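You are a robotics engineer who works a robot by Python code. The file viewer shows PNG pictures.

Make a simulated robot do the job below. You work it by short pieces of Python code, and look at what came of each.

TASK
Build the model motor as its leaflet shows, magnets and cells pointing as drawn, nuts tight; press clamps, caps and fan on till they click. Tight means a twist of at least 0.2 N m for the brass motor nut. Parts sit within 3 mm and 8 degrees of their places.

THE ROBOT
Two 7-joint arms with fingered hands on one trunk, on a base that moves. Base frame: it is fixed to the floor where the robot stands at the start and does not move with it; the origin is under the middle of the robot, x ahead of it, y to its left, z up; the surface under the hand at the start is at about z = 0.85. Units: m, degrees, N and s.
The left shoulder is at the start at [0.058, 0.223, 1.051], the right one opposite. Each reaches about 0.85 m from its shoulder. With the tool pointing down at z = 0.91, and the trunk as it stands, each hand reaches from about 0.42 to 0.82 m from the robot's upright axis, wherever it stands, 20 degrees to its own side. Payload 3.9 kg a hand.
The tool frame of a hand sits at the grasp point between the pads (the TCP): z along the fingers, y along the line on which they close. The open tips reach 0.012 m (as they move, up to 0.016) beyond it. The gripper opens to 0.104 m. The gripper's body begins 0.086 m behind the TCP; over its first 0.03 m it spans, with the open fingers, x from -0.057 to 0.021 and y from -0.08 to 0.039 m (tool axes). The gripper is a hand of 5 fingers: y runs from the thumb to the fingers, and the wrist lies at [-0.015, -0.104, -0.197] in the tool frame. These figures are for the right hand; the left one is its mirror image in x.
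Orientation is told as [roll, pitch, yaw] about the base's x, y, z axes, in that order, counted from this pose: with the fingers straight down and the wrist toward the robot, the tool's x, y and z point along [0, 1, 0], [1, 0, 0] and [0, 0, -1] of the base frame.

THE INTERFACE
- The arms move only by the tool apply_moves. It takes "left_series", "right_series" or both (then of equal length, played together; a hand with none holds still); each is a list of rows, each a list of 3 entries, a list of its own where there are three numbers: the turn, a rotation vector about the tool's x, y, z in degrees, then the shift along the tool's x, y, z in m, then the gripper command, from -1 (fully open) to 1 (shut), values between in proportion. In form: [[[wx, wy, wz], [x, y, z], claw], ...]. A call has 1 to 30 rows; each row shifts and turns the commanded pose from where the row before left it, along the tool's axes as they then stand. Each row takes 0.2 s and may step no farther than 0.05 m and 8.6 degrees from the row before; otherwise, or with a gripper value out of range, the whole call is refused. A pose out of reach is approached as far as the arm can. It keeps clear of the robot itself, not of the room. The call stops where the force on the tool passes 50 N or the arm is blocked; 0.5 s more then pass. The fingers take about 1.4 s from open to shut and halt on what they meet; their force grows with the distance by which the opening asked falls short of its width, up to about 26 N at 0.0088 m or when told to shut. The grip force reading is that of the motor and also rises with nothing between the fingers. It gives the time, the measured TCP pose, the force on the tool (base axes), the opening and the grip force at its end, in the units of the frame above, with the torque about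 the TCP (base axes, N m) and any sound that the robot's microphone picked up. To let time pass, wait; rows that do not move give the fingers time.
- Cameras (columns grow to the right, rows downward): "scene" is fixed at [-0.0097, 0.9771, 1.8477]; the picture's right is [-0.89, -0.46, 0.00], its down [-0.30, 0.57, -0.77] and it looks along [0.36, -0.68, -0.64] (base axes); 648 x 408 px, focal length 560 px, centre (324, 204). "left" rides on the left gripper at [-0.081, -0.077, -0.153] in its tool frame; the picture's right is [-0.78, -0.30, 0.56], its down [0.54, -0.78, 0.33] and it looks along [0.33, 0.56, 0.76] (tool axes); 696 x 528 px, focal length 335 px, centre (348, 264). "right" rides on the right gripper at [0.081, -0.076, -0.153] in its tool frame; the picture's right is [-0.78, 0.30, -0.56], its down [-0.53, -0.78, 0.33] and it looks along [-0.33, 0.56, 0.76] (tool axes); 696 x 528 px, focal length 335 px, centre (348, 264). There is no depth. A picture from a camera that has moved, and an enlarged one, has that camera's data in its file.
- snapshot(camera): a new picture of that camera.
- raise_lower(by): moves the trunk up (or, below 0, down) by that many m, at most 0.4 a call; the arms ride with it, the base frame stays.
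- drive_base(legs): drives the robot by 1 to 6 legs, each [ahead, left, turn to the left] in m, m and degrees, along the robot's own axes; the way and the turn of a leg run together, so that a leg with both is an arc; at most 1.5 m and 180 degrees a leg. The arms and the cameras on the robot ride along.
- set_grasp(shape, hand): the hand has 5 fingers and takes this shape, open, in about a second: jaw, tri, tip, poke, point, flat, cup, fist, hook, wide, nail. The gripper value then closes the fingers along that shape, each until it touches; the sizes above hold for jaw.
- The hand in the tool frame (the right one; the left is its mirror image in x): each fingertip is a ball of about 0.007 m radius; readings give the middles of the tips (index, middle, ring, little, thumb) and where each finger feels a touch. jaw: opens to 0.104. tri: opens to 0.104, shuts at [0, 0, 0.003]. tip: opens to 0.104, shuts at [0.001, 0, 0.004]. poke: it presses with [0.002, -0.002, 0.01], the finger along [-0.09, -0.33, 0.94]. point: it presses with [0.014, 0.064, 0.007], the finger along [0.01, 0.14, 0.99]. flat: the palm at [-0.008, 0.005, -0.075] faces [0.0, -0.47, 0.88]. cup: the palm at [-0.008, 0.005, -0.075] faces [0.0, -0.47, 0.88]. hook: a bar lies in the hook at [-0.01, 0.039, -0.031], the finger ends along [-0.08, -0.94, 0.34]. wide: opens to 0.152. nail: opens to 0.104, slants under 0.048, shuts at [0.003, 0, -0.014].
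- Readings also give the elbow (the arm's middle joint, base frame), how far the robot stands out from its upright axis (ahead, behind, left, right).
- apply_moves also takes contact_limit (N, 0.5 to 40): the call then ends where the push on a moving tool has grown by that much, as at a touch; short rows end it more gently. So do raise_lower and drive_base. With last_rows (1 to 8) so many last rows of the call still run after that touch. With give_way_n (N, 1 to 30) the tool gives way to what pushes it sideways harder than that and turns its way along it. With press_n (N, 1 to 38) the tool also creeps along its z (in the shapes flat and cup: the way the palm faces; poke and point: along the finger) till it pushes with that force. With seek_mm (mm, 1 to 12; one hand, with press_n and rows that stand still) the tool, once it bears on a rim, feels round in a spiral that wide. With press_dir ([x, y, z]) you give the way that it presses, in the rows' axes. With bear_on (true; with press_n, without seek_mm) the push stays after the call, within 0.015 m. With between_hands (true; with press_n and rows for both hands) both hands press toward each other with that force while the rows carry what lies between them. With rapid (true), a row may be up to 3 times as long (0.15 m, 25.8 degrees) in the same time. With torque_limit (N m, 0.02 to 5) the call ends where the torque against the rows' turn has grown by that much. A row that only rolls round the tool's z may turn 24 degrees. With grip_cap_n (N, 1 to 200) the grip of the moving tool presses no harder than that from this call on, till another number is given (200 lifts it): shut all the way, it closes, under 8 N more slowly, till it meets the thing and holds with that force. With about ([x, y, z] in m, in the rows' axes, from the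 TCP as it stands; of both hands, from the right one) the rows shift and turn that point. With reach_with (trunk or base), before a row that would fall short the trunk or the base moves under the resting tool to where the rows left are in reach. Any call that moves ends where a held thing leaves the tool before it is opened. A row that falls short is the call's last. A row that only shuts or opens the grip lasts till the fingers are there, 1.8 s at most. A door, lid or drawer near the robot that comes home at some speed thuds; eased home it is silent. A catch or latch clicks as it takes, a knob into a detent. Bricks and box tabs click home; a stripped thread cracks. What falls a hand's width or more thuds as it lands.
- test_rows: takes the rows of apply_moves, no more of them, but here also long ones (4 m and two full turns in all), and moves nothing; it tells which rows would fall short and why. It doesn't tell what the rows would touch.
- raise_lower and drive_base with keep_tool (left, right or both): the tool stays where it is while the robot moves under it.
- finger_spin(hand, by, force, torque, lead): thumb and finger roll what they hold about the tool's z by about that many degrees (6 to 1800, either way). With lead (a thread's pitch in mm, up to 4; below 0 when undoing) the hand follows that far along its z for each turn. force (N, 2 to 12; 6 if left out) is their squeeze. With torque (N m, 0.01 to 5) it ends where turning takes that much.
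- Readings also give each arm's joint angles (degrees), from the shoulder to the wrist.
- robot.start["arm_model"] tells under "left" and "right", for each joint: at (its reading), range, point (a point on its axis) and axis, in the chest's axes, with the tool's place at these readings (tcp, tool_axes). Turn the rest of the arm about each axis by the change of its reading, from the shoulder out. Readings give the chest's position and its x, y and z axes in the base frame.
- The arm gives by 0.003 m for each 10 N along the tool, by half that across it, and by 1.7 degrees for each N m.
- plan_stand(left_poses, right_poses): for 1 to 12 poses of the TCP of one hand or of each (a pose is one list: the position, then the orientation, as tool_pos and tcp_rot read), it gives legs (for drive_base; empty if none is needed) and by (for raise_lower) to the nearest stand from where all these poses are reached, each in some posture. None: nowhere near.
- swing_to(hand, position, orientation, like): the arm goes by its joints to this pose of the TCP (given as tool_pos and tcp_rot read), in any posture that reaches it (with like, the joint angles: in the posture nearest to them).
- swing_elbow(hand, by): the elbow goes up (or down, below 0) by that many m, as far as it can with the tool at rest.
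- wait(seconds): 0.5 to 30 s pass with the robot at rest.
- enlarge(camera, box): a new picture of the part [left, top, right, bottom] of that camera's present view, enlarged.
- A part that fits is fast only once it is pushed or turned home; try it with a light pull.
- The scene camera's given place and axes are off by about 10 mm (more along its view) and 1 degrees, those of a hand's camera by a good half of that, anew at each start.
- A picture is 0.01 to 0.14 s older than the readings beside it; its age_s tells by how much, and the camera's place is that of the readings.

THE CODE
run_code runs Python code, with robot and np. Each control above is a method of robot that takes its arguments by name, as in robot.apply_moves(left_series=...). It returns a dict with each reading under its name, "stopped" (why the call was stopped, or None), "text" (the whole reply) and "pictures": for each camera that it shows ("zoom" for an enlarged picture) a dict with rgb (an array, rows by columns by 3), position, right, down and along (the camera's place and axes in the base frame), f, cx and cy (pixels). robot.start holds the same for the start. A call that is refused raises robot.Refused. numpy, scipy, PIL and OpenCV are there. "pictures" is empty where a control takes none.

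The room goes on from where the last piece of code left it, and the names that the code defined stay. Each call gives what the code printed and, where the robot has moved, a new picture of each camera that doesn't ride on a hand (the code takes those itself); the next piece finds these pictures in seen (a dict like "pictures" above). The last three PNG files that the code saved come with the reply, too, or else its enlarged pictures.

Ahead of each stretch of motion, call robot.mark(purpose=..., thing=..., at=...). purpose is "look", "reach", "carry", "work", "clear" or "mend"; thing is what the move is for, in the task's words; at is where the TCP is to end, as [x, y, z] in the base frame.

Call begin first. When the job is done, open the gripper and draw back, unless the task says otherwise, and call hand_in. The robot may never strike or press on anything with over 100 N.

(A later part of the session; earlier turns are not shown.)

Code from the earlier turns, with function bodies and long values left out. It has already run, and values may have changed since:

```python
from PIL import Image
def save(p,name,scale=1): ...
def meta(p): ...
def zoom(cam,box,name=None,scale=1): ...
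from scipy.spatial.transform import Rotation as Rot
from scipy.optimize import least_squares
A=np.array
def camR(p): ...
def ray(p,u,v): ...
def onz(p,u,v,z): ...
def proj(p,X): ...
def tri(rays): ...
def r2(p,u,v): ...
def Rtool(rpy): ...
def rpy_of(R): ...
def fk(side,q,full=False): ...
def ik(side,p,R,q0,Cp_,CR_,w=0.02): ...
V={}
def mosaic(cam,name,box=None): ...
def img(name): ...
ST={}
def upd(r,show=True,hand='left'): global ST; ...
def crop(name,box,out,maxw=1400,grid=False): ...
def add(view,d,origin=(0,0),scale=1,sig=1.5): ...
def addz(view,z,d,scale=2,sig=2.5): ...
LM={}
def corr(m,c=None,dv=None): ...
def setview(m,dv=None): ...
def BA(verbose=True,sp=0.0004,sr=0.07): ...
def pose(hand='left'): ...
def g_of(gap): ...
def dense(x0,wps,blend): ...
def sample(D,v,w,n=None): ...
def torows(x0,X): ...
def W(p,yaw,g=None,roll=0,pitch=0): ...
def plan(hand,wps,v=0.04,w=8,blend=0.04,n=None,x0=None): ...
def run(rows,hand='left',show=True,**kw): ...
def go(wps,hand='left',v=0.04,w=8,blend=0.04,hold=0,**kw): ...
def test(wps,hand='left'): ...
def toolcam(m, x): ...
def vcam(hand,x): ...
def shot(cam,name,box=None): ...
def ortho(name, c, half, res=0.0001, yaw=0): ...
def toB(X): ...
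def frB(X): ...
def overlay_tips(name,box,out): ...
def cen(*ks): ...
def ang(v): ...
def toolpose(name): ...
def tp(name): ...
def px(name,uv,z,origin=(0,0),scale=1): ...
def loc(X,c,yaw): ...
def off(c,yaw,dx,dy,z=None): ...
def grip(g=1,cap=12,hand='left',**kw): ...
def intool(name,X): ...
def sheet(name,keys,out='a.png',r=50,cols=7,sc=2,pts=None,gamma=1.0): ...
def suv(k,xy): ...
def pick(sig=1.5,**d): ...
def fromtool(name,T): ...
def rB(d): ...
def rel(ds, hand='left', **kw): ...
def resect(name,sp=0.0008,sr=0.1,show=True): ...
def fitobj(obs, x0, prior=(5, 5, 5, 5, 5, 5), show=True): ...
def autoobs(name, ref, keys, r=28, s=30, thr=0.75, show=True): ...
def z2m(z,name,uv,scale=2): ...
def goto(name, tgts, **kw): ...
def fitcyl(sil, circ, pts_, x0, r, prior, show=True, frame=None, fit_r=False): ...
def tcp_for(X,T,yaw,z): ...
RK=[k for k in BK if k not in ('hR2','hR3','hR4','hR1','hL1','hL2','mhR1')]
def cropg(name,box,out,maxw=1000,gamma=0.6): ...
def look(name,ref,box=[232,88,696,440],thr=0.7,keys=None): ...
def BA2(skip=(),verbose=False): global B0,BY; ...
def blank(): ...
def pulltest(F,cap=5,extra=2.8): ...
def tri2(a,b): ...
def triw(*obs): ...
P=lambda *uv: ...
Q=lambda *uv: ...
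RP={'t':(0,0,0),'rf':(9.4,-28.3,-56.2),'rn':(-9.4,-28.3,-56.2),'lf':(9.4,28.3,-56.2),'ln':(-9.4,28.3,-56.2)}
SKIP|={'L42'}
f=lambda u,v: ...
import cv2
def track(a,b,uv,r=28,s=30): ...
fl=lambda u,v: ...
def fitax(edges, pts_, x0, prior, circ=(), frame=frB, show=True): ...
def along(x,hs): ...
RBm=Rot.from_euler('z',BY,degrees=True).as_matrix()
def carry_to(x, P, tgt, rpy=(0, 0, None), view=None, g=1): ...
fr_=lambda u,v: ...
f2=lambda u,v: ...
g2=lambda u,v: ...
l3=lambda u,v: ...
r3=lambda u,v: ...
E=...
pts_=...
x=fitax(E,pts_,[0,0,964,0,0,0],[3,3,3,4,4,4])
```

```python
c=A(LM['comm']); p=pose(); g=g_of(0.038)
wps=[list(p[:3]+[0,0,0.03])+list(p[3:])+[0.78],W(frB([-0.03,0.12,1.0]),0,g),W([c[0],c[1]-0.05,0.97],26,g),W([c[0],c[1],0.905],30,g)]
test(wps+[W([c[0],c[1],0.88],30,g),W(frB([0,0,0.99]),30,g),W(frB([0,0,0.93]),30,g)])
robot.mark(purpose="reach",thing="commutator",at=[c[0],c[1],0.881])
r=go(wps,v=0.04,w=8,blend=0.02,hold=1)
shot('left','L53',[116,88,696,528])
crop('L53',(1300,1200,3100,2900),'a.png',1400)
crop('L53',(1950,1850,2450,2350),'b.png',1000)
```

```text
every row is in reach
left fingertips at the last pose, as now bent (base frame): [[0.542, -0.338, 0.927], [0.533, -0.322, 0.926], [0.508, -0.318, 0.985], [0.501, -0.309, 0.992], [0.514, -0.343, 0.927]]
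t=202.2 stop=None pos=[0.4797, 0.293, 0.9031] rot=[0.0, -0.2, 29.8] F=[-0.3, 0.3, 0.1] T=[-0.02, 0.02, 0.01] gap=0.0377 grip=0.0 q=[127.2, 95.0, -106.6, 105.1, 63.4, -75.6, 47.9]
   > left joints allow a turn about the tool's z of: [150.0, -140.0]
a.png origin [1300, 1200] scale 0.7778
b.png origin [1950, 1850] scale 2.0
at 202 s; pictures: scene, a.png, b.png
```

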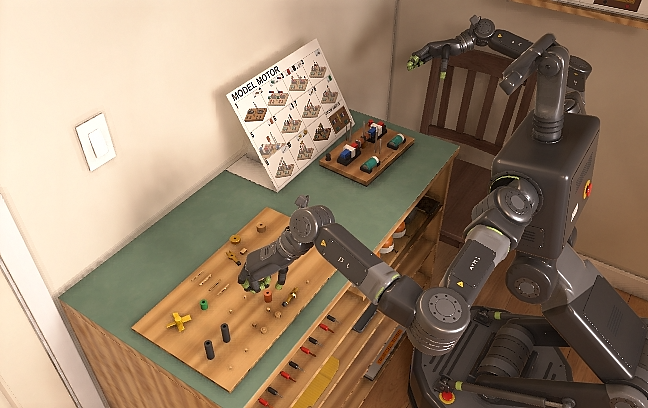

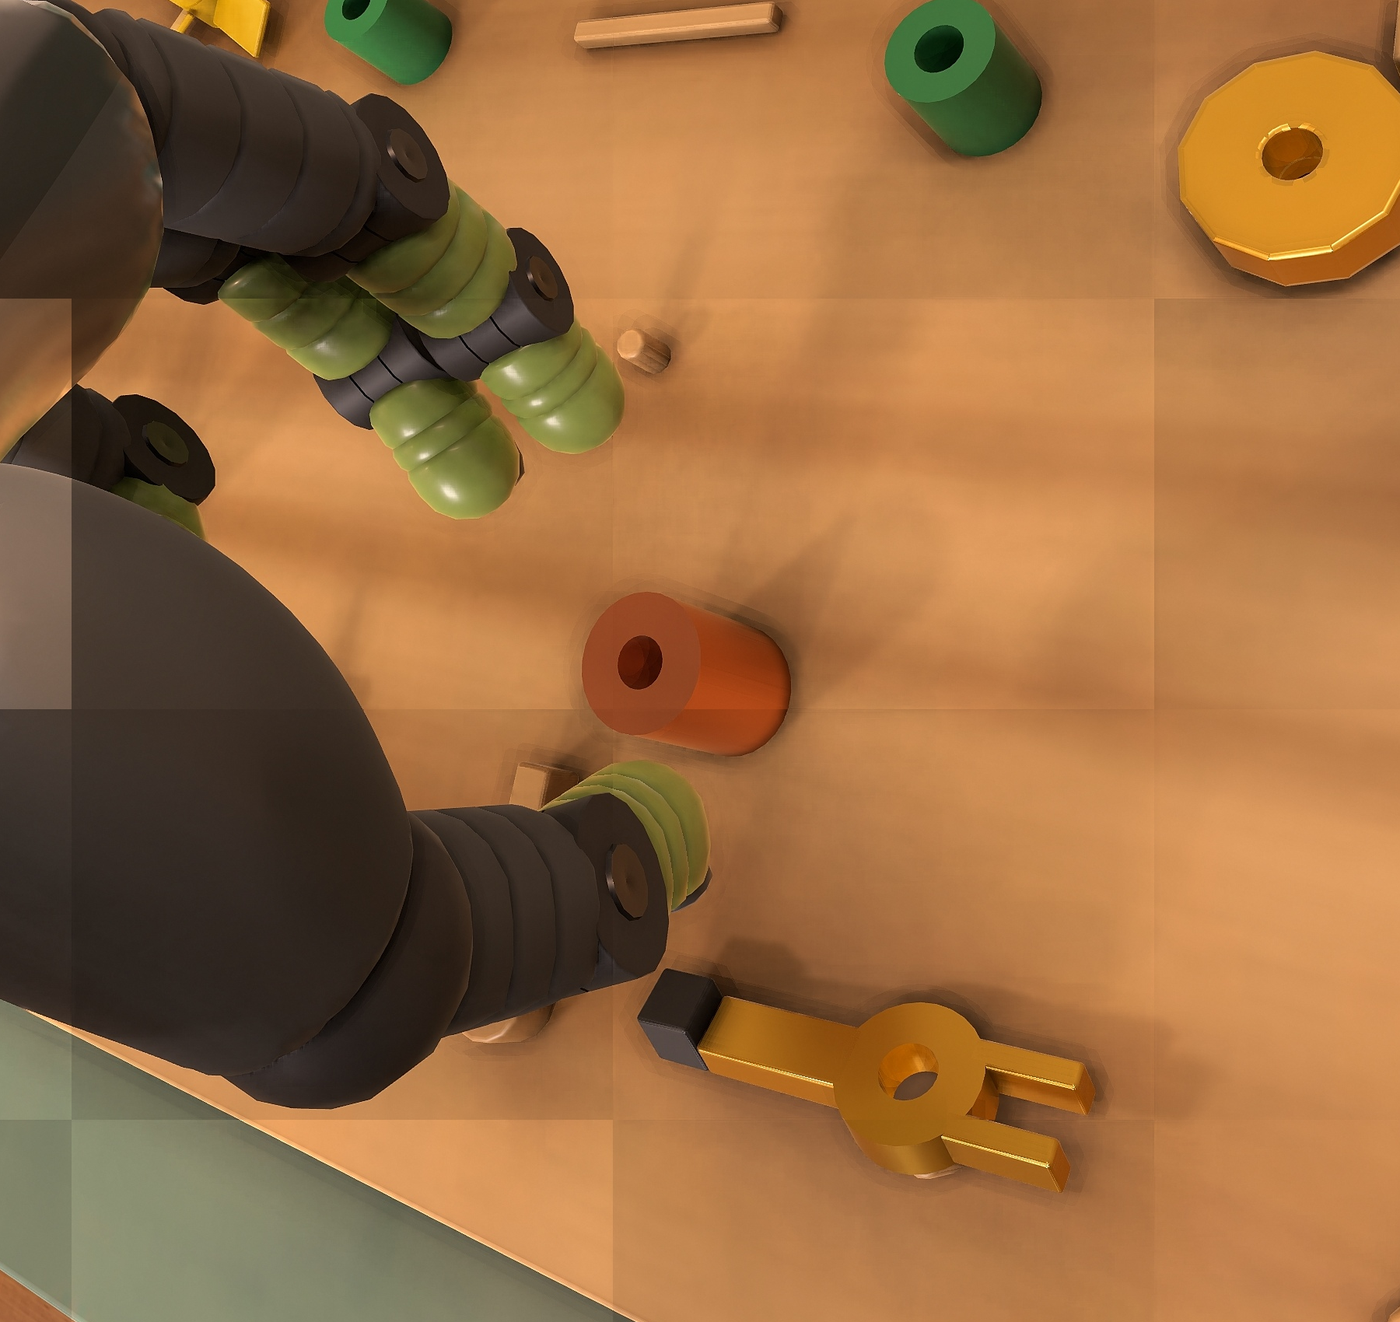

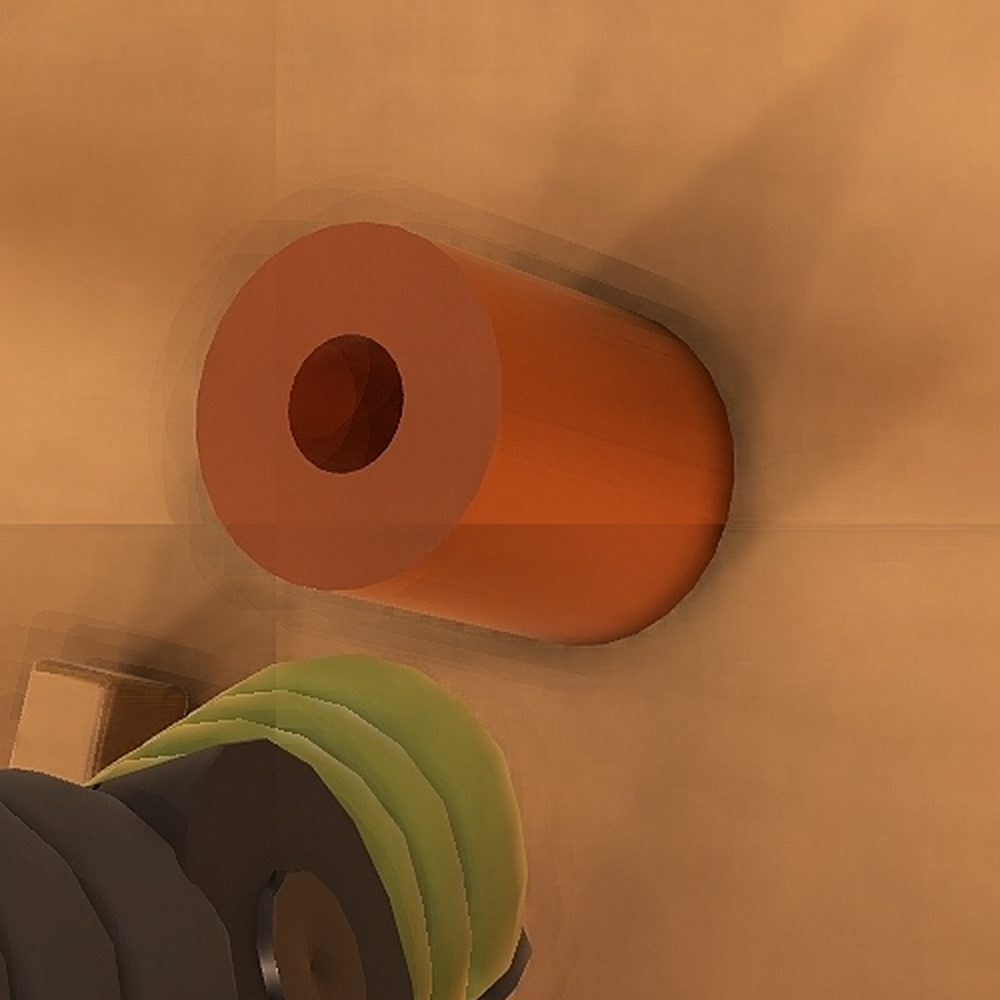

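```python
add('L53',{'green1':(938,48),'peg1':(635,345),'nut2':(1292,152),'br2':(908,1071)},(1300,1200),0.7778,sig=2)
add('L53',{'comm':(346,403)},(1950,1850),2.0)
resect('L53'); print(np.round(tp('L53'),4))
def hcirc(name,uvs,z):
    P=A([onz(V[name],u,v,z) for u,v in uvs])[:,:2]; M=np.c_[2*P,np.ones(len(P))]; s=np.linalg.lstsq(M,(P**2).sum(1),rcond=None)[0]; c=s[:2]; r=np.sqrt(s[2]+c@c)
    return np.r_[c,z],r,np.round((np.linalg.norm(P-c,axis=1)-r)*1e3,2)
b=lambda u,v:A([1950,1850])+A([u,v])/2.0
top=[b(196,425),b(365,222),b(502,390),b(335,590),b(240,291),b(245,548),b(462,268),b(455,525)]
hole=[b(289,408),b(352,334),b(403,398),b(340,473)]
bot=[b(734,465),b(690,345),b(680,602),b(590,645),b(722,540)]
print(hcirc('L53',top,0.8834),hcirc('L53',hole,0.8834))
for z in (0.8585,0.8595,0.8605): print(hcirc('L53',bot,z))
import inspect; print(SKIP)
```

```text
L53 dv [-1.07 -0.36  1.55] [ 0.02  0.06 -0.01] {'green1': 1.7, 'peg1': 1.4, 'nut2': 0.6, 'br2': 3.4, 'comm': 1.7}
[ 0.4795  0.2948  0.903  -0.0526 -0.1231 29.7185]
(array([0.4767, 0.2951, 0.8834]), np.float64(0.008946725425740728), array([ 0.08, -0.04,  0.01,  0.04, -0.01, -0.09,  0.02, -0.01])) (array([0.4767, 0.2951, 0.8834]), np.float64(0.0033663342351537362), array([-0.02,  0.02, -0.02,  0.02]))
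(array([0.4768, 0.2957, 0.8585]), np.float64(0.009019888379736276), array([-0.07,  0.02, -0.01, -0.01,  0.07]))
(array([0.4767, 0.2951, 0.8595]), np.float64(0.008973215613912351), array([-0.07,  0.02, -0.01, -0.01,  0.07]))
(array([0.4766, 0.2945, 0.8605]), np.float64(0.008926542848087153), array([-0.07,  0.02, -0.01, -0.01,  0.07]))
{'R9', 'R6', 'L23', 'R5', 'L39', 'L40', 'L6', 'L37', 'R8', 'L28', 'R16', 'L42', 'R4', 'L25', 'R15', 'R7', 'L21', 'R13', 'L35', 'L32', 'L41', 'L15', 'L7', 'L11', 'L22', 'L30', 'L36', 'L27', 'R3', 'R11'}
at 202 s; pictures: none, as the robot has not moved
```

```python
c=A([0.4767,0.2951,0.8834]); t=tcp_for(c,[0,0.0012,0],30,0.879)
r=goto('L53',[W([t[0],t[1],0.893],30,g_of(0.034)),W(t,30,g_of(0.030))],v=0.007,blend=0.003,contact_limit=4)
r=grip(1,6)
shot('left','L54',[232,176,580,440])
crop('L54',(1750,1600,2450,2300),'a.png',1200)
```

```text
t=204.0 stop=None pos=[0.4765, 0.2949, 0.8806] rot=[0.0, -0.2, 29.8] F=[0.3, -0.1, 0.6] T=[0.02, 0.01, 0.01] gap=0.0305 grip=0.0 q=[125.0, 96.5, -107.9, 106.2, 61.9, -72.4, 49.3]
   > left joints allow a turn about the tool's z of: [160.0, -150.0]
t=205.4 stop=None pos=[0.4765, 0.2949, 0.8806] rot=[-0.1, -0.2, 29.8] F=[0.4, -0.6, 0.2] T=[0.02, 0.02, 0.01] gap=0.0118 grip=4.2 q=[125.0, 96.5, -107.9, 106.2, 61.9, -72.4, 49.3]
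   > left_touch: [[-0.0043, 0.0085, 0.0037], [0.0059, 0.0059, 0.0031], -, -, [-0.001, -0.0082, 0.0028]]
   > left joints allow a turn about the tool's z of: [160.0, -150.0]
a.png origin [1750, 1600] scale 1.7143
at 205 s; pictures: scene, a.png
```

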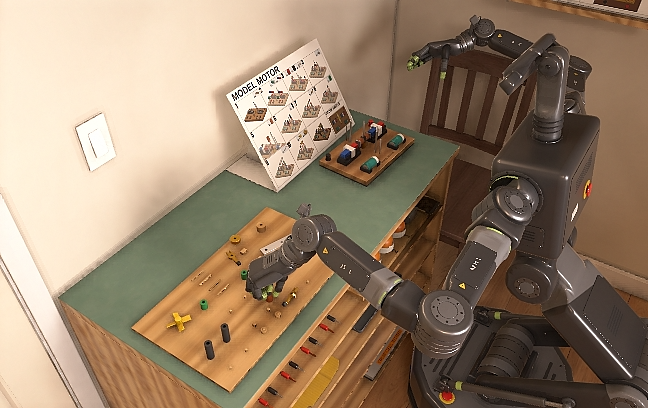

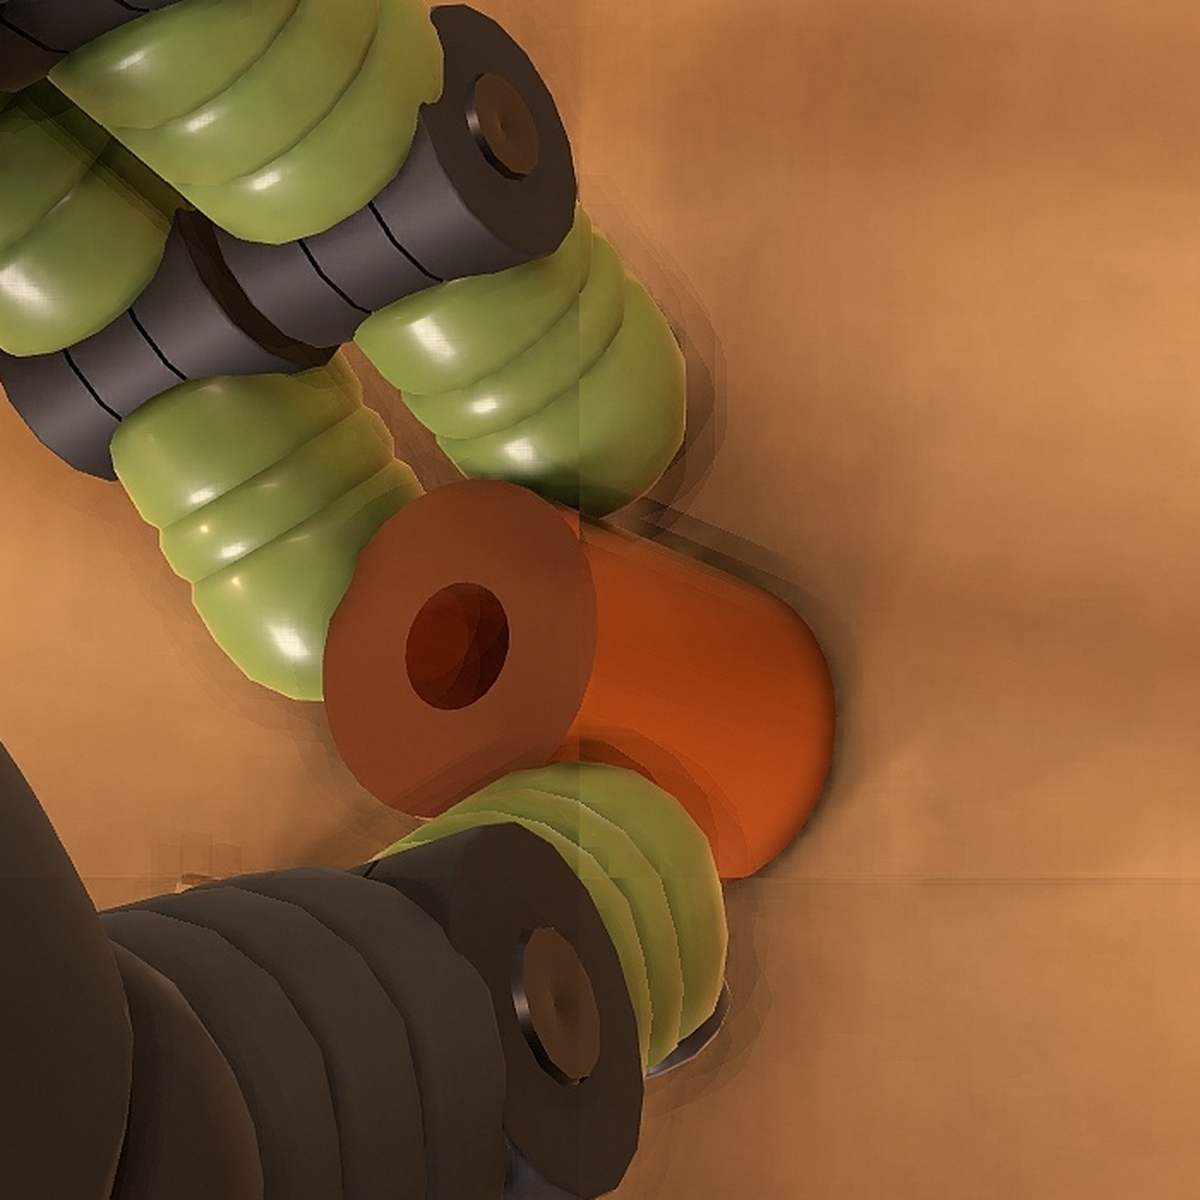

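```python
from scipy.ndimage import map_coordinates, gaussian_filter
def geo(x,frame):
    R=Rot.from_euler('xyz',x[3:6],degrees=True).as_matrix(); c=frame(A(x[:3])*1e-3); return c,np.stack([frame(A(x[:3])*1e-3+R[:,i])-c for i in range(3)],1)
def cpts(x,frame,ft):
    # ft: ('c',view,h,r,part[,centre xy]) circle, part: 'all','near','far' ; ('s',view,r,h0,h1,side) outline ; ('l',view,P0,P1) straight edge
    c,R=geo(x,frame); m=V[ft[1]]; cam=(A(m['position'])-c)@R*1e3
    if ft[0]=='c':
        o=A(ft[5],float) if len(ft)>5 else np.zeros(2); a0=np.arctan2(cam[1]-o[1],cam[0]-o[0])
        rg={'all':(-180,172),'near':(-75,75),'far':(100,260)}.get(ft[4],ft[4]) if isinstance(ft[4],str) else ft[4]
        th=a0+np.radians(np.arange(rg[0],rg[1]+1,8)); P=np.c_[o[0]+ft[3]*np.cos(th),o[1]+ft[3]*np.sin(th),0*th+ft[2]]; T=np.c_[-np.sin(th),np.cos(th),0*th]
    elif ft[0]=='s':
        a=np.arctan2(cam[1],cam[0])-ft[5]*np.arccos(ft[2]/np.hypot(*cam[:2])); hs=np.linspace(ft[3],ft[4],14); P=np.c_[0*hs+ft[2]*np.cos(a),0*hs+ft[2]*np.sin(a),hs]; T=np.tile([0,0,1.],(14,1))
    else:
        P=np.linspace(A(ft[2],float),A(ft[3],float),14); T=np.tile((P[-1]-P[0])/np.linalg.norm(P[-1]-P[0]),(14,1))
    return P,T
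def pj(x,frame,v,P): c,R=geo(x,frame); return proj(V[v],c+1e-3*P@R.T)
_IM={}
def fim(v):
    if v not in _IM:
        if len(_IM)>3: _IM.pop(next(iter(_IM)))
        _IM[v]=cv2.GaussianBlur(np.sqrt(img(v).astype(np.float32)/255),(0,0),1.0)
    return _IM[v]
def efit(fts,x0,prior,frame=frB,rng=(9,5,3,2.5),thr=0.012,show=True):
    x0=A(x0[:6],float); x=x0.copy(); pr=A(prior,float)
    for S in rng:
        O=[]
        for ft in fts:
            P,T=cpts(x,frame,ft); uv=pj(x,frame,ft[1],P); t=pj(x,frame,ft[1],P+0.05*T)-uv; t/=np.linalg.norm(t,axis=1)[:,None]; n=np.c_[-t[:,1],t[:,0]]
            s=np.arange(-S-1,S+1.01,0.5); I=fim(ft[1]); prof=0
            for k in (-1.5,0,1.5):
                Q=uv[:,None]+s[None,:,None]*n[:,None]+k*t[:,None]
                prof=prof+cv2.remap(I,Q[...,0].astype(np.float32)-0.5,Q[...,1].astype(np.float32)-0.5,cv2.INTER_LINEAR)/3
            G=np.linalg.norm(prof[:,2:]-prof[:,:-2],axis=2); s=s[1:-1]; i=np.argmax(G[:,1:-1]*np.exp(-0.5*(s[1:-1]/S)**2),1)+1; j=np.arange(len(i))
            a,b_,c_=G[j,i-1],G[j,i],G[j,i+1]; ok=(b_>thr)&(b_>=a)&(b_>=c_); d=s[i]+0.25*(a-c_)/np.minimum(a-2*b_+c_,-1e-9)
            O.append((ft[1],P[ok],n[ok],(uv+d[:,None]*n)[ok]))
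        def e(x): return [((pj(x,frame,v,P)-q)*n).sum(1) if len(P) else np.zeros(0) for v,P,n,q in O]
        def res(x):
            r=np.concatenate(e(x)); f=max(S/4,0.7); return np.r_[np.sign(r)*f*np.sqrt(np.log1p((r/f)**2))/2,(x-x0)/pr]
        so=least_squares(res,x,x_scale=1.0); x=so.x
    global EO; EO=O
    if show: print('efit',np.round(x,2),'sd',np.round(np.sqrt(np.diag(np.linalg.inv(so.jac.T@so.jac))),2),[(len(r),round(float(np.median(abs(r))),1) if len(r) else None) for r in e(x)])
    return x
def overlay(v,items,out,frame=frB,pad=60,maxw=1100,gamma=0.7):
    Q=[pj(x,frame,v,cpts(x,frame,ft)[0]) for x,fts in items for ft in fts if ft[1]==v]; al=np.vstack(Q); b=np.r_[al.min(0)-pad,al.max(0)+pad].astype(int); b[:2]=np.maximum(b[:2],0)
    im=(255*(img(v)[b[1]:b[3],b[0]:b[2]]/255.)**gamma).astype(np.uint8); s=maxw/max(im.shape[:2]); im=cv2.resize(im,None,fx=s,fy=s,interpolation=cv2.INTER_CUBIC)
    for p in al: cv2.circle(im,tuple(np.round((p-b[:2])*s-0.5).astype(int).tolist()),2,(0,255,255),-1)
    Image.fromarray(im).save(out); print(out,'origin',b[:2].tolist(),'scale',round(s,4))
def sleeve(v,r,h,rh,top='all',sil=(1,-1),s0=-1,bot='near'):
    f=[('c',v,0,r,top),('c',v,0,rh,'all')] if top else []
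    return f+[('s',v,r,s0,-h+0.5,s) for s in sil]+([('c',v,-h,r,bot)] if bot else [])
def toolframe(v): p,R=toolpose(v); Rz=R@Rtool([0,0,0]).T; return lambda X:p+Rz@A(X)
def t2b(x,v):
    c,R=geo(x,toolframe(v)); return np.r_[toB(c)*1e3,Rot.from_matrix(RBm.T@R).as_euler('xyz',degrees=True)]
def b2t(x,v):
    c,R=geo(x,frB); p,Rt=toolpose(v); Rz=Rt@Rtool([0,0,0]).T; return np.r_[Rz.T@(c-p)*1e3,Rot.from_matrix(Rz.T@R).as_euler('xyz',degrees=True)]
xc=efit(sleeve('L54',9,24,3.38,sil=(1,)),np.r_[toB(px('L54',(457,646),0.8834,(1750,1600),1.7143))*1e3,0,0,0],(2,2,1,2,2,0.01))
xt=b2t(xc,'L54'); print(xt)
p=pose(); tgt=frB([0,0,0.9995])-Rot.from_euler('z',30,degrees=True).apply(xt[:3])*1e-3
robot.mark(purpose="carry",thing="commutator",at=[float(a) for a in tgt])
r=go([W(p[:3]+[0,0,0.03],30,1),W([0.48,0.2,0.985],30,1),W(frB([-0.01,0.07,1.0]),30,1),W(tgt,30,1)],v=0.035,blend=0.025,hold=1)
shot('left','L55',[232,88,696,440]); shot('right','R23',[0,140,348,440]); autoobs('R23','R2',RK,r=40,s=45,thr=0.7,show=False); resect('R23')
crop('L55',(1500,1200,3100,2640),'a.png',1400)
cropg('R23',(300,1250,1200,2100),'b.png',1300,0.7)
```

```text
efit [-154.17  613.85  882.1    -1.07    1.15    0.  ] sd [0.04 0.3  0.39 0.27 0.27 0.01] [(36, 0.3), (43, 0.1), (4, 0.9), (12, 0.1)]
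[ -0.4834  -2.0292   2.3028  -1.0518   1.291  -39.2867]
t=210.9 stop=None pos=[0.5313, -0.3329, 0.9987] rot=[0.1, 0.3, 30.3] F=[0.2, 0.4, 0.5] T=[0.01, 0.01, 0.0] gap=0.0119 grip=3.9 q=[123.2, -3.5, -96.2, 68.4, 79.1, -102.1, 103.8]
   > left_touch: [[-0.0047, 0.0088, 0.0045], [0.0051, 0.0062, 0.0043], -, -, [-0.0007, -0.0078, 0.0032]]
   > left joints allow a turn about the tool's z of: [160.0, -30.0]
R23 dv [-0.18 -0.06 -0.6 ] [-0.02 -0.03 -0.02] {'bFL': 0.3, 'hL4': 1.8, 'pinF': 0.9, 'pinR': 1.3, 'postF': 1.4, 'postR': 1.4, 'tabL': 4.0, 'tabR': 1.6, 'bBR': 1.6, 'mhR2': 1.8}
a.png origin [1500, 1200] scale 0.875
b.png origin [300, 1250] scale 1.4444
at 211 s; pictures: scene, a.png, b.png
```

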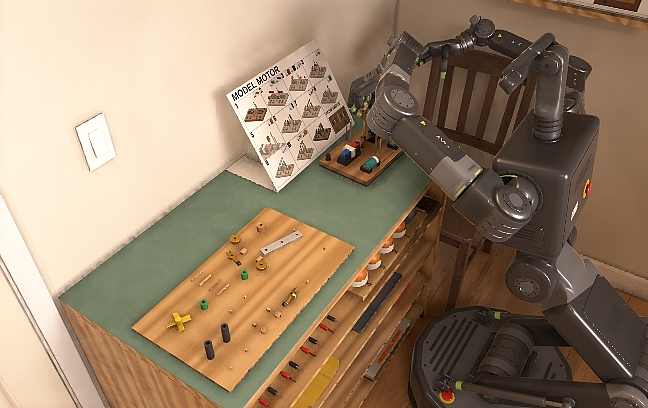

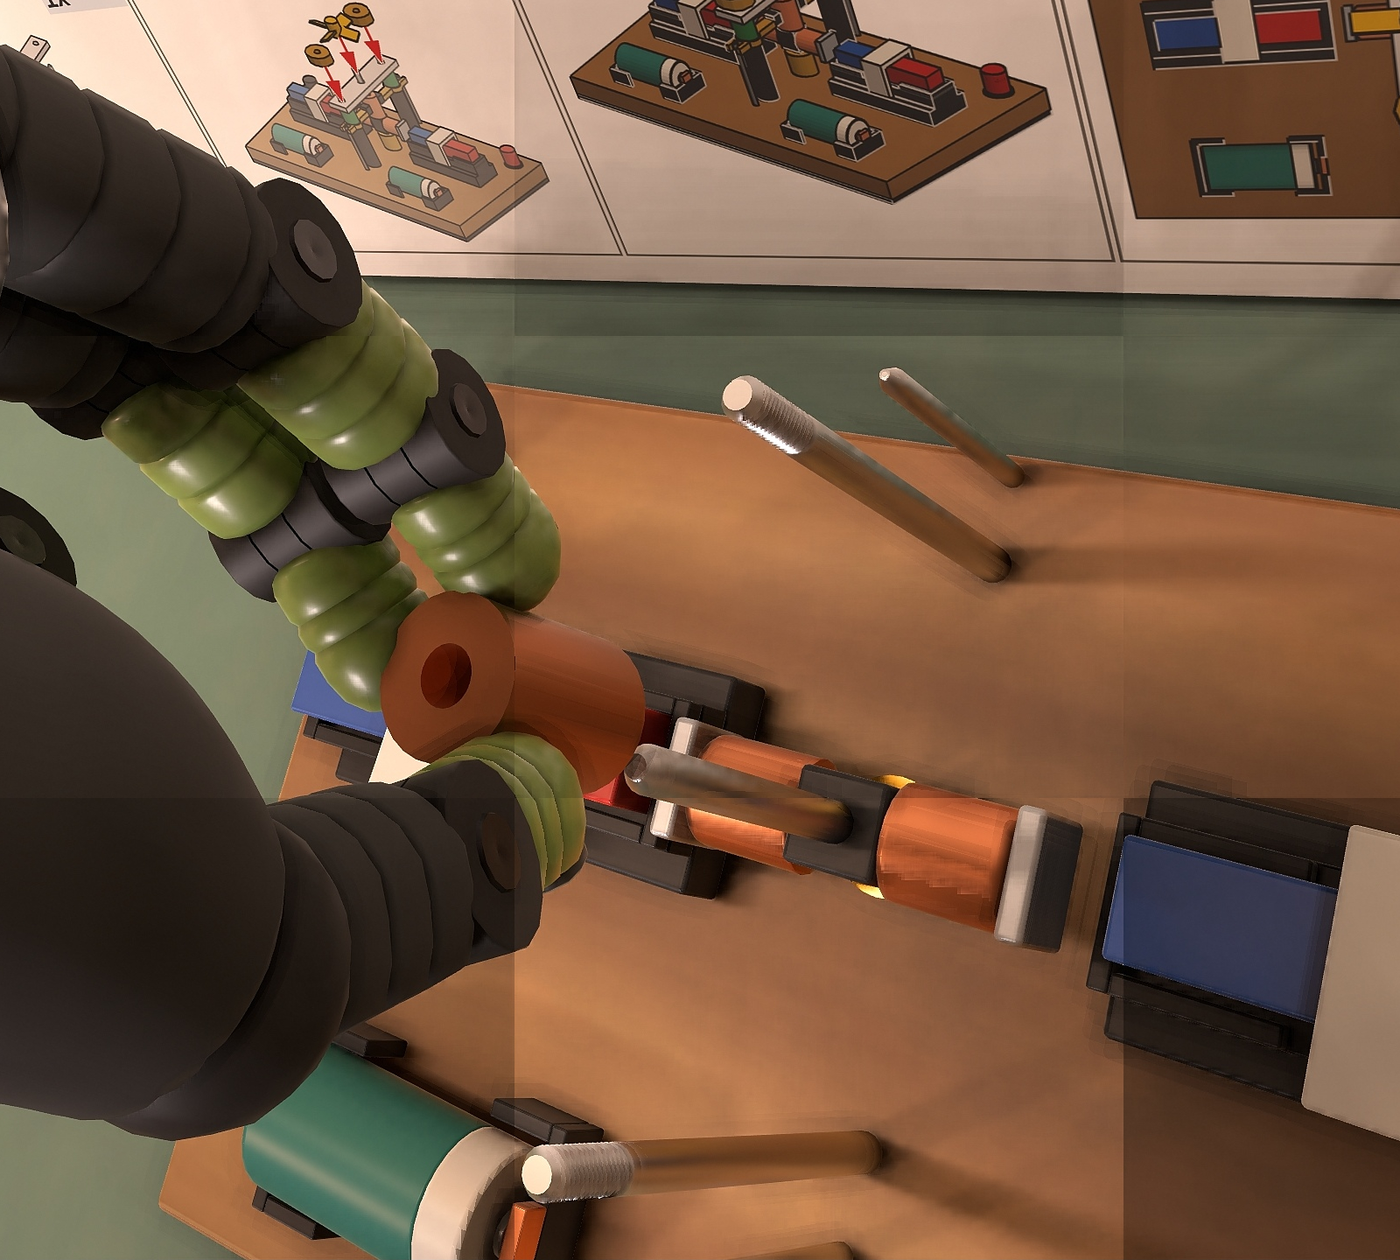

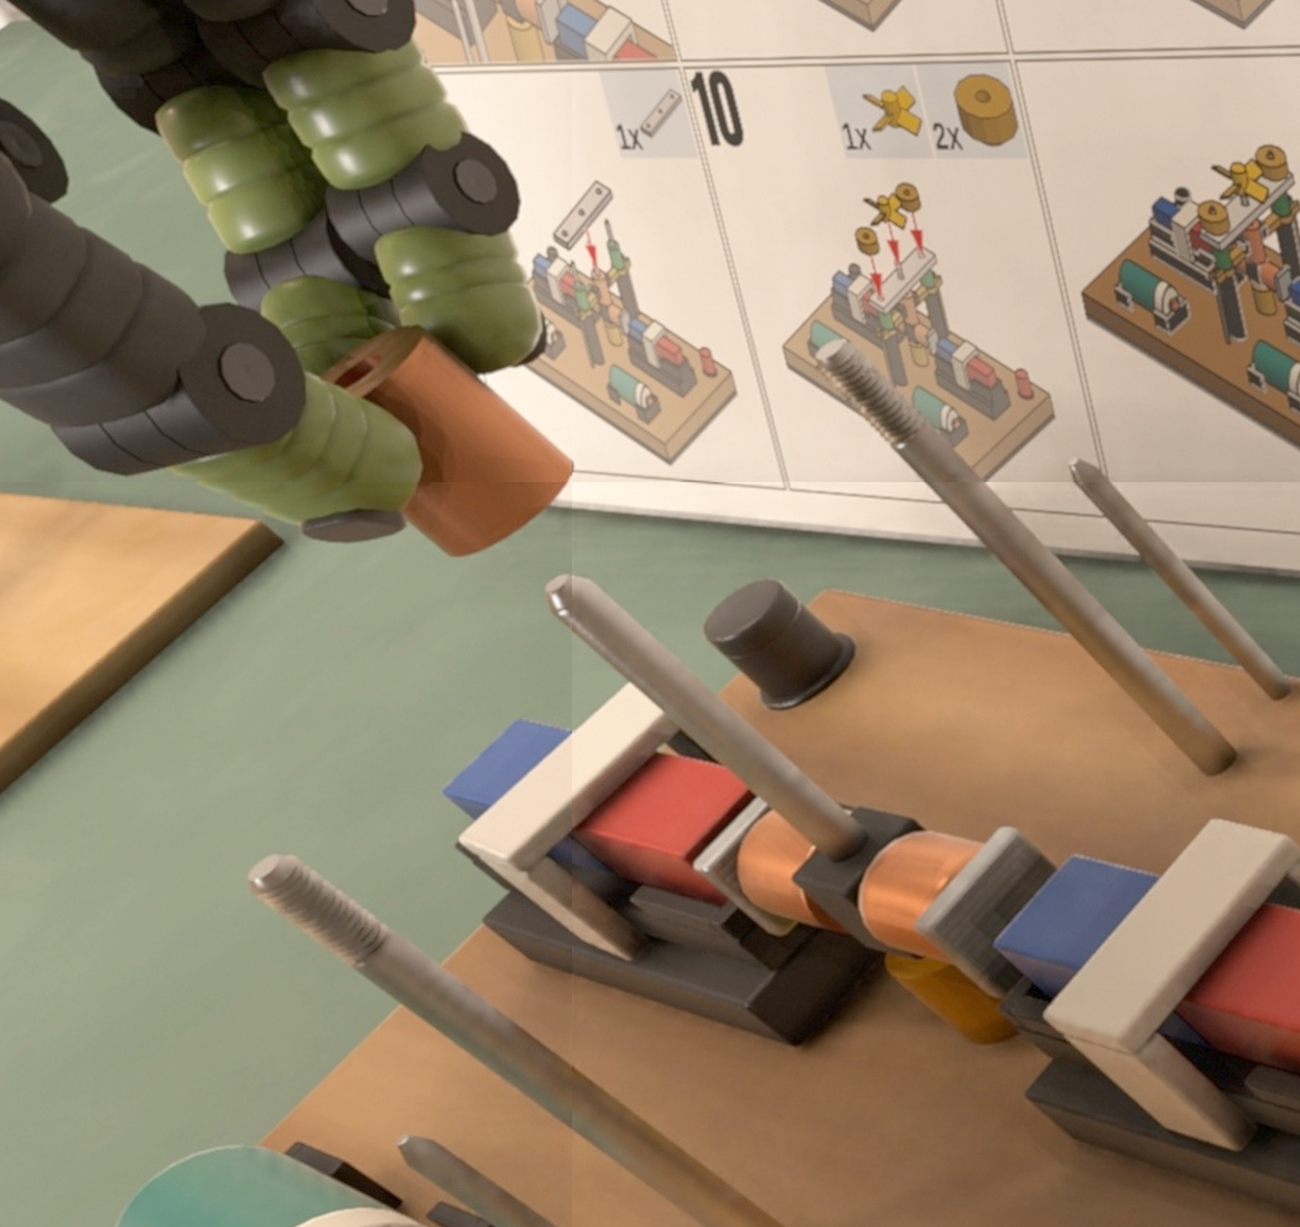

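```python
add('L55',{'postR':(738,398),'pinR':(884,376),'postF':(537,1173),'gR_bf':(1128,835)},(1500,1200),0.875)
resect('L55')
st,e=tri2(('L55',A([1500,1200])+A([634,768])/0.875),('R23',A([300,1250])+A([556,589])/1.4444)); print(st,e)
fs=[('s',v,3,-4,-50,s) for v in ('L55','R23') for s in (1,-1)]
xs=efit(fs,np.r_[st,0,0,0],(1,1,0.01,2,2,0.01)); along(xs,(0,-92))
fc=sleeve('L55',9,24,3.38,sil=(1,))+sleeve('R23',9,24,3.38,top=None)
xc=efit(fc,t2b(xt,'L55'),(2,2,2,3,3,0.01)); along(xc,(0,-24)); print(b2t(xc,'L55'))
overlay('L55',[(xs,fs),(xc,fc)],'a.png'); overlay('R23',[(xs,fs),(xc,fc)],'b.png')
```

```text
L55 dv [ 0.73 -0.87  0.24] [-0.01 -0.04 -0.03] {'postR': 2.3, 'pinR': 4.3, 'postF': 1.7, 'gR_bf': 3.9}
[ -0.45   0.17 965.03] 0.12
efit [ -0.1   -0.1  965.03  -0.06   0.04   0.  ] sd [0.09 0.52 0.01 1.01 0.18 0.01] [(14, 0.1), (13, 0.1), (14, 0.3), (11, 0.1)]
0 [ -0.1   -0.1  965.03]
-92 [ -0.17  -0.19 873.03]
efit [   3.51    3.55 1000.1    -3.2    -0.25    0.59] sd [0.04 0.11 0.13 0.26 0.31 0.01] [(27, 0.4), (39, 0.1), (2, 0.9), (14, 0.2), (4, 0.4), (7, 1.2), (19, 0.1)]
0 [   3.51    3.55 1000.1 ]
-24 [  3.63   2.21 976.13]
[  0.182   -1.5751   2.4762  -2.9524  -0.5075 -39.2945]
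a.png origin [1873, 1814] scale 1.7572
b.png origin [444, 1419] scale 2.2044
at 211 s; pictures: a.png, b.png
```

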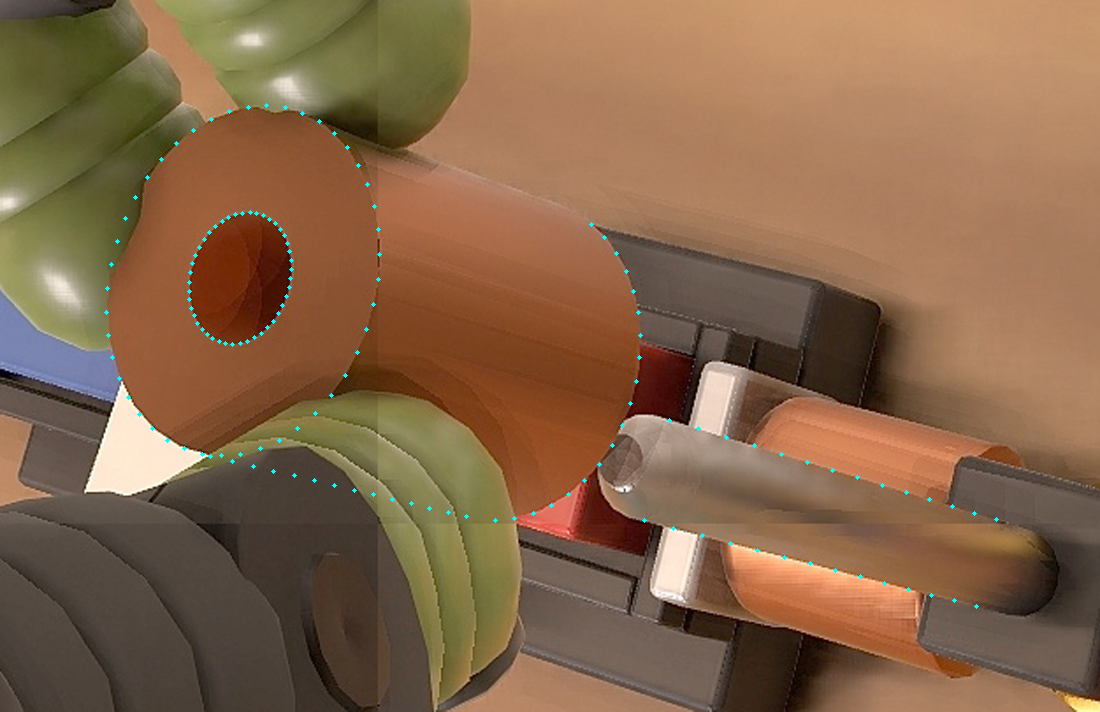

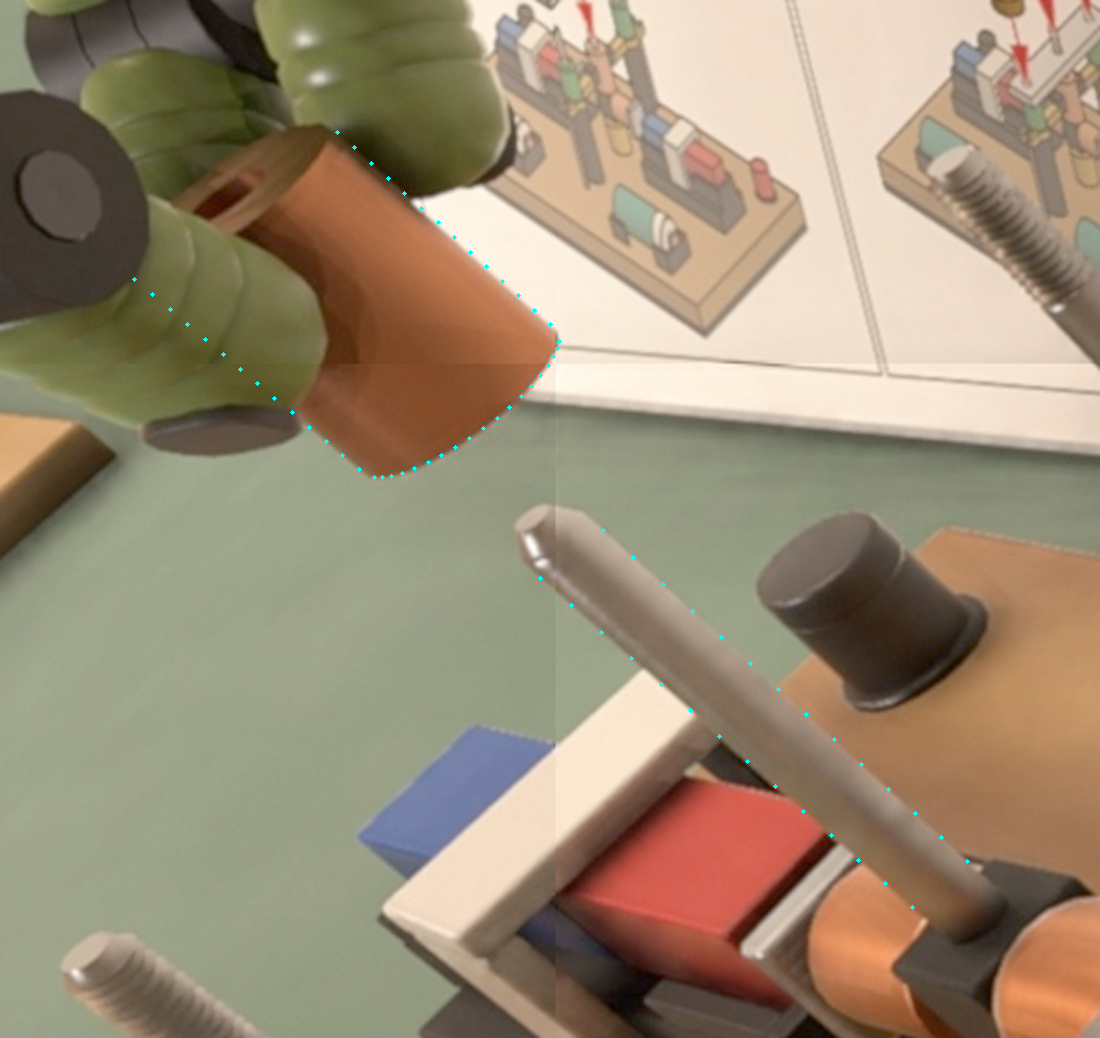

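```python
def both(ln,lref,rn,rref='R2',lbox=[232,88,696,440],rbox=[0,140,348,440],keys=None):
    look(ln,lref,box=lbox,keys=keys); shot('right',rn,rbox); autoobs(rn,rref,RK,r=40,s=45,thr=0.7,show=False); resect(rn,show=False)
xc[3]=-2.5
w=carry_to(xc,(0,0,-24),(-0.2,0,967.5),(0,0,None),'L55'); xt=b2t(xc,'L55')
r=go([w],v=0.005,w=1.5,hold=1)
both('L56','L55','R24')
fc=sleeve('L56',9,24,3.38,sil=(-1,))+sleeve('R24',9,24,3.38,top=None)
xc=efit(fc,t2b(xt,'L56'),(2,2,2,3,3,0.01)); along(xc,(0,-24)); print(b2t(xc,'L56'))
overlay('L56',[(xc,fc)],'a.png',maxw=800,pad=120); overlay('R24',[(xc,fc)],'b.png',maxw=800,pad=80)
```

```text
t=211.9 stop=None pos=[0.5247, -0.3372, 0.989] rot=[2.0, -1.4, 30.3] F=[-0.8, 0.3, -0.4] T=[0.02, -0.01, -0.02] gap=0.0119 grip=4.2 q=[122.9, -5.3, -97.3, 68.4, 78.6, -103.4, 104.3]
   > left_touch: [[-0.0039, 0.0087, 0.0038], [0.0061, 0.0066, 0.0036], -, -, [-0.0009, -0.0086, 0.0032]]
   > left joints allow a turn about the tool's z of: [160.0, -30.0]
L56 dv [-0.16  0.59  1.06] [ 0.01  0.01 -0.  ] {'pinR': 3.1, 'postR': 3.4}
tool [ -2.83   1.21 988.58] [ 2.02 -1.32 30.25]
efit [ -1.67   0.09 990.9   -0.63  -0.43   0.52] sd [0.04 0.27 0.33 0.26 0.2  0.01] [(30, 0.3), (42, 0.1), (12, 0.2), (16, 0.2), (4, 1.6), (3, 0.7), (6, 1.5)]
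0 [ -1.67   0.09 990.9 ]
-24 [ -1.48  -0.17 966.91]
[  0.2282  -1.5251   2.3757  -3.0314  -0.6935 -39.2867]
a.png origin [1814, 1754] scale 1.4733
b.png origin [452, 1457] scale 2.2923
at 212 s; pictures: scene, a.png, b.png
```

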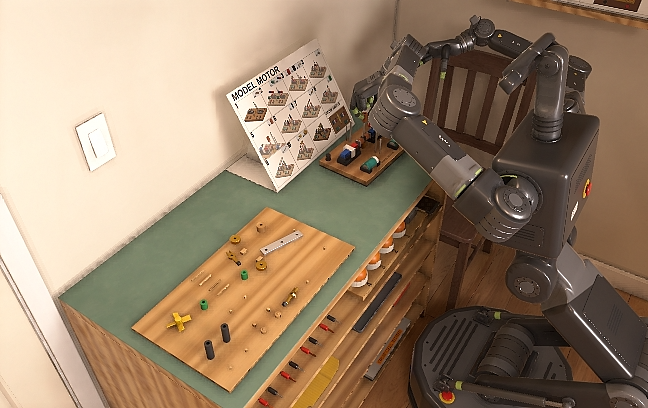

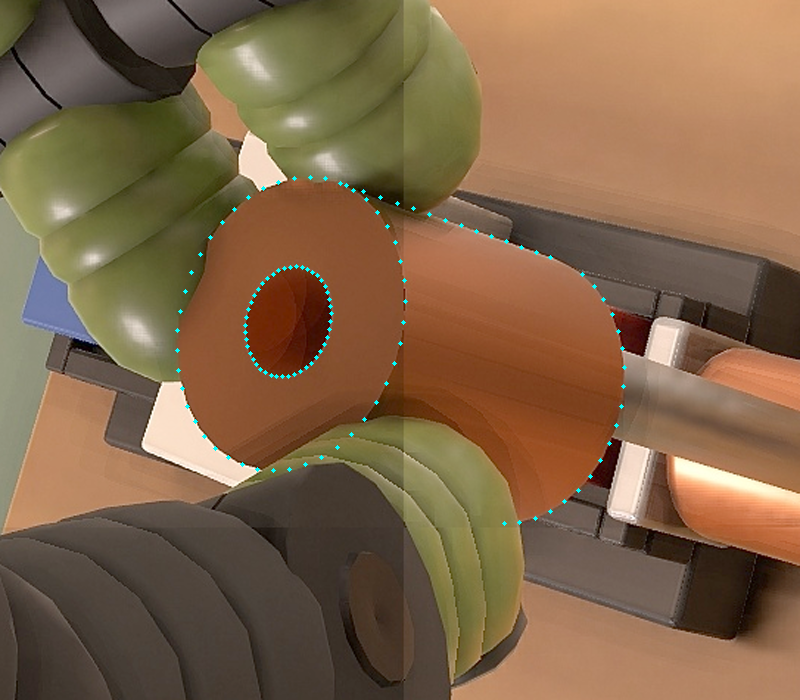

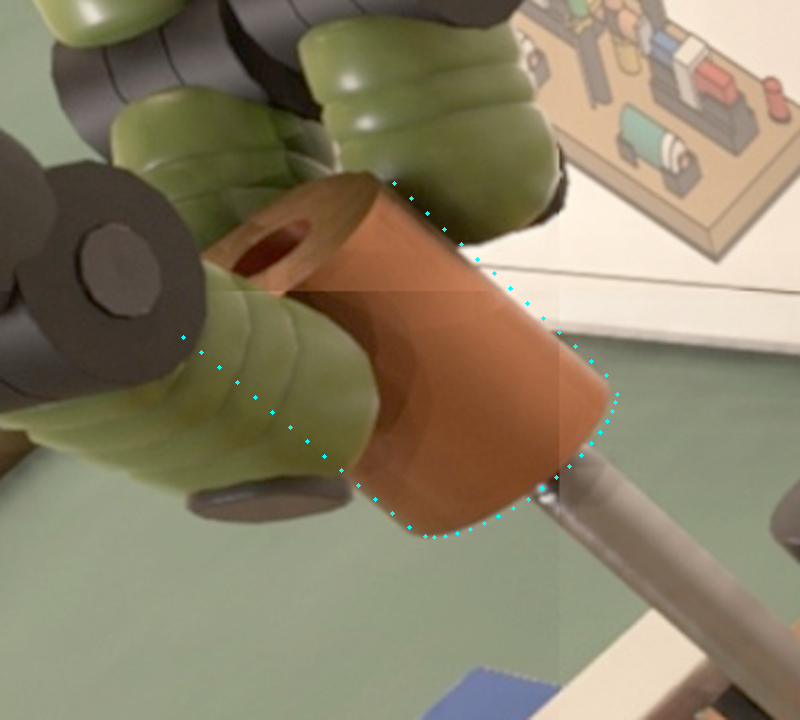

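```python
r=rel([(1.6,0.1,-0.7,0.3,0.1,0),(1.6,0.1,-7,0.3,0.1,0)],v=0.002,blend=0.0003,contact_limit=3.5)
if not r['stopped']:
    r=rel([(0,0,-46)],v=0.005,contact_limit=3.5)
both('L57','L56','R25')
cropg('L57',(1600,1400,2800,2500),'a.png',1000,0.7)
cropg('R25',(500,1500,1200,2150),'b.png',1100,0.7)
```

```text
t=213.7 stop=None pos=[0.5252, -0.3361, 0.9818] rot=[2.6, -1.4, 30.3] F=[-0.3, 0.4, 0.1] T=[0.0, 0.0, 0.0] gap=0.0106 grip=4.7 q=[122.2, -5.5, -97.6, 68.4, 78.3, -103.4, 104.4]
   > left_touch: [[-0.0051, 0.0093, 0.0041], [0.0067, 0.0065, 0.0044], -, -, [0.0, -0.0063, 0.0033]]
   > left joints allow a turn about the tool's z of: [160.0, -30.0]
t=216.2 stop=None pos=[0.5246, -0.3366, 0.9345] rot=[2.6, -1.4, 30.3] F=[-0.4, 0.6, 0.5] T=[0.0, 0.0, -0.01] gap=0.0106 grip=4.4 q=[116.2, -5.0, -97.6, 71.2, 73.3, -102.7, 107.8]
   > left_touch: [[-0.004, 0.0082, 0.0037], [0.0057, 0.0054, 0.0042], -, -, [-0.0002, -0.0088, 0.0034]]
   > left joints allow a turn about the tool's z of: [170.0, -40.0]
Traceback (most recent call last):
  File "code32", line 7, in resect
    s=least_squares(lambda d:np.r_[(e(d)/sg[:,None]).ravel(),d[:3]/sp,d[3:]/np.radians(sr)],np.zeros(6),x_scale=1e-3,loss='soft_l1',f_scale=2)
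  File "code32", line 7, in <lambda>
    s=least_squares(lambda d:np.r_[(e(d)/sg[:,None]).ravel(),d[:3]/sp,d[3:]/np.radians(sr)],np.zeros(6),x_scale=1e-3,loss='soft_l1',f_scale=2)
                                    ~^^^
  File "code32", line 6, in e
    setview(m,d); return proj(m,X)-uv
                         ~~~~^^^^^
  File "code6", line 13, in proj
    X=np.atleast_2d(X); c=(X-A(p['position']))@camR(p)
                           ~^~~~~~~~~~~~~~~~~
ValueError: operands could not be broadcast together with shapes (1,0) (3,)
at 216 s; pictures: scene, 1363_zoom.png, 1364_zoom.png, 1365_zoom.png
```

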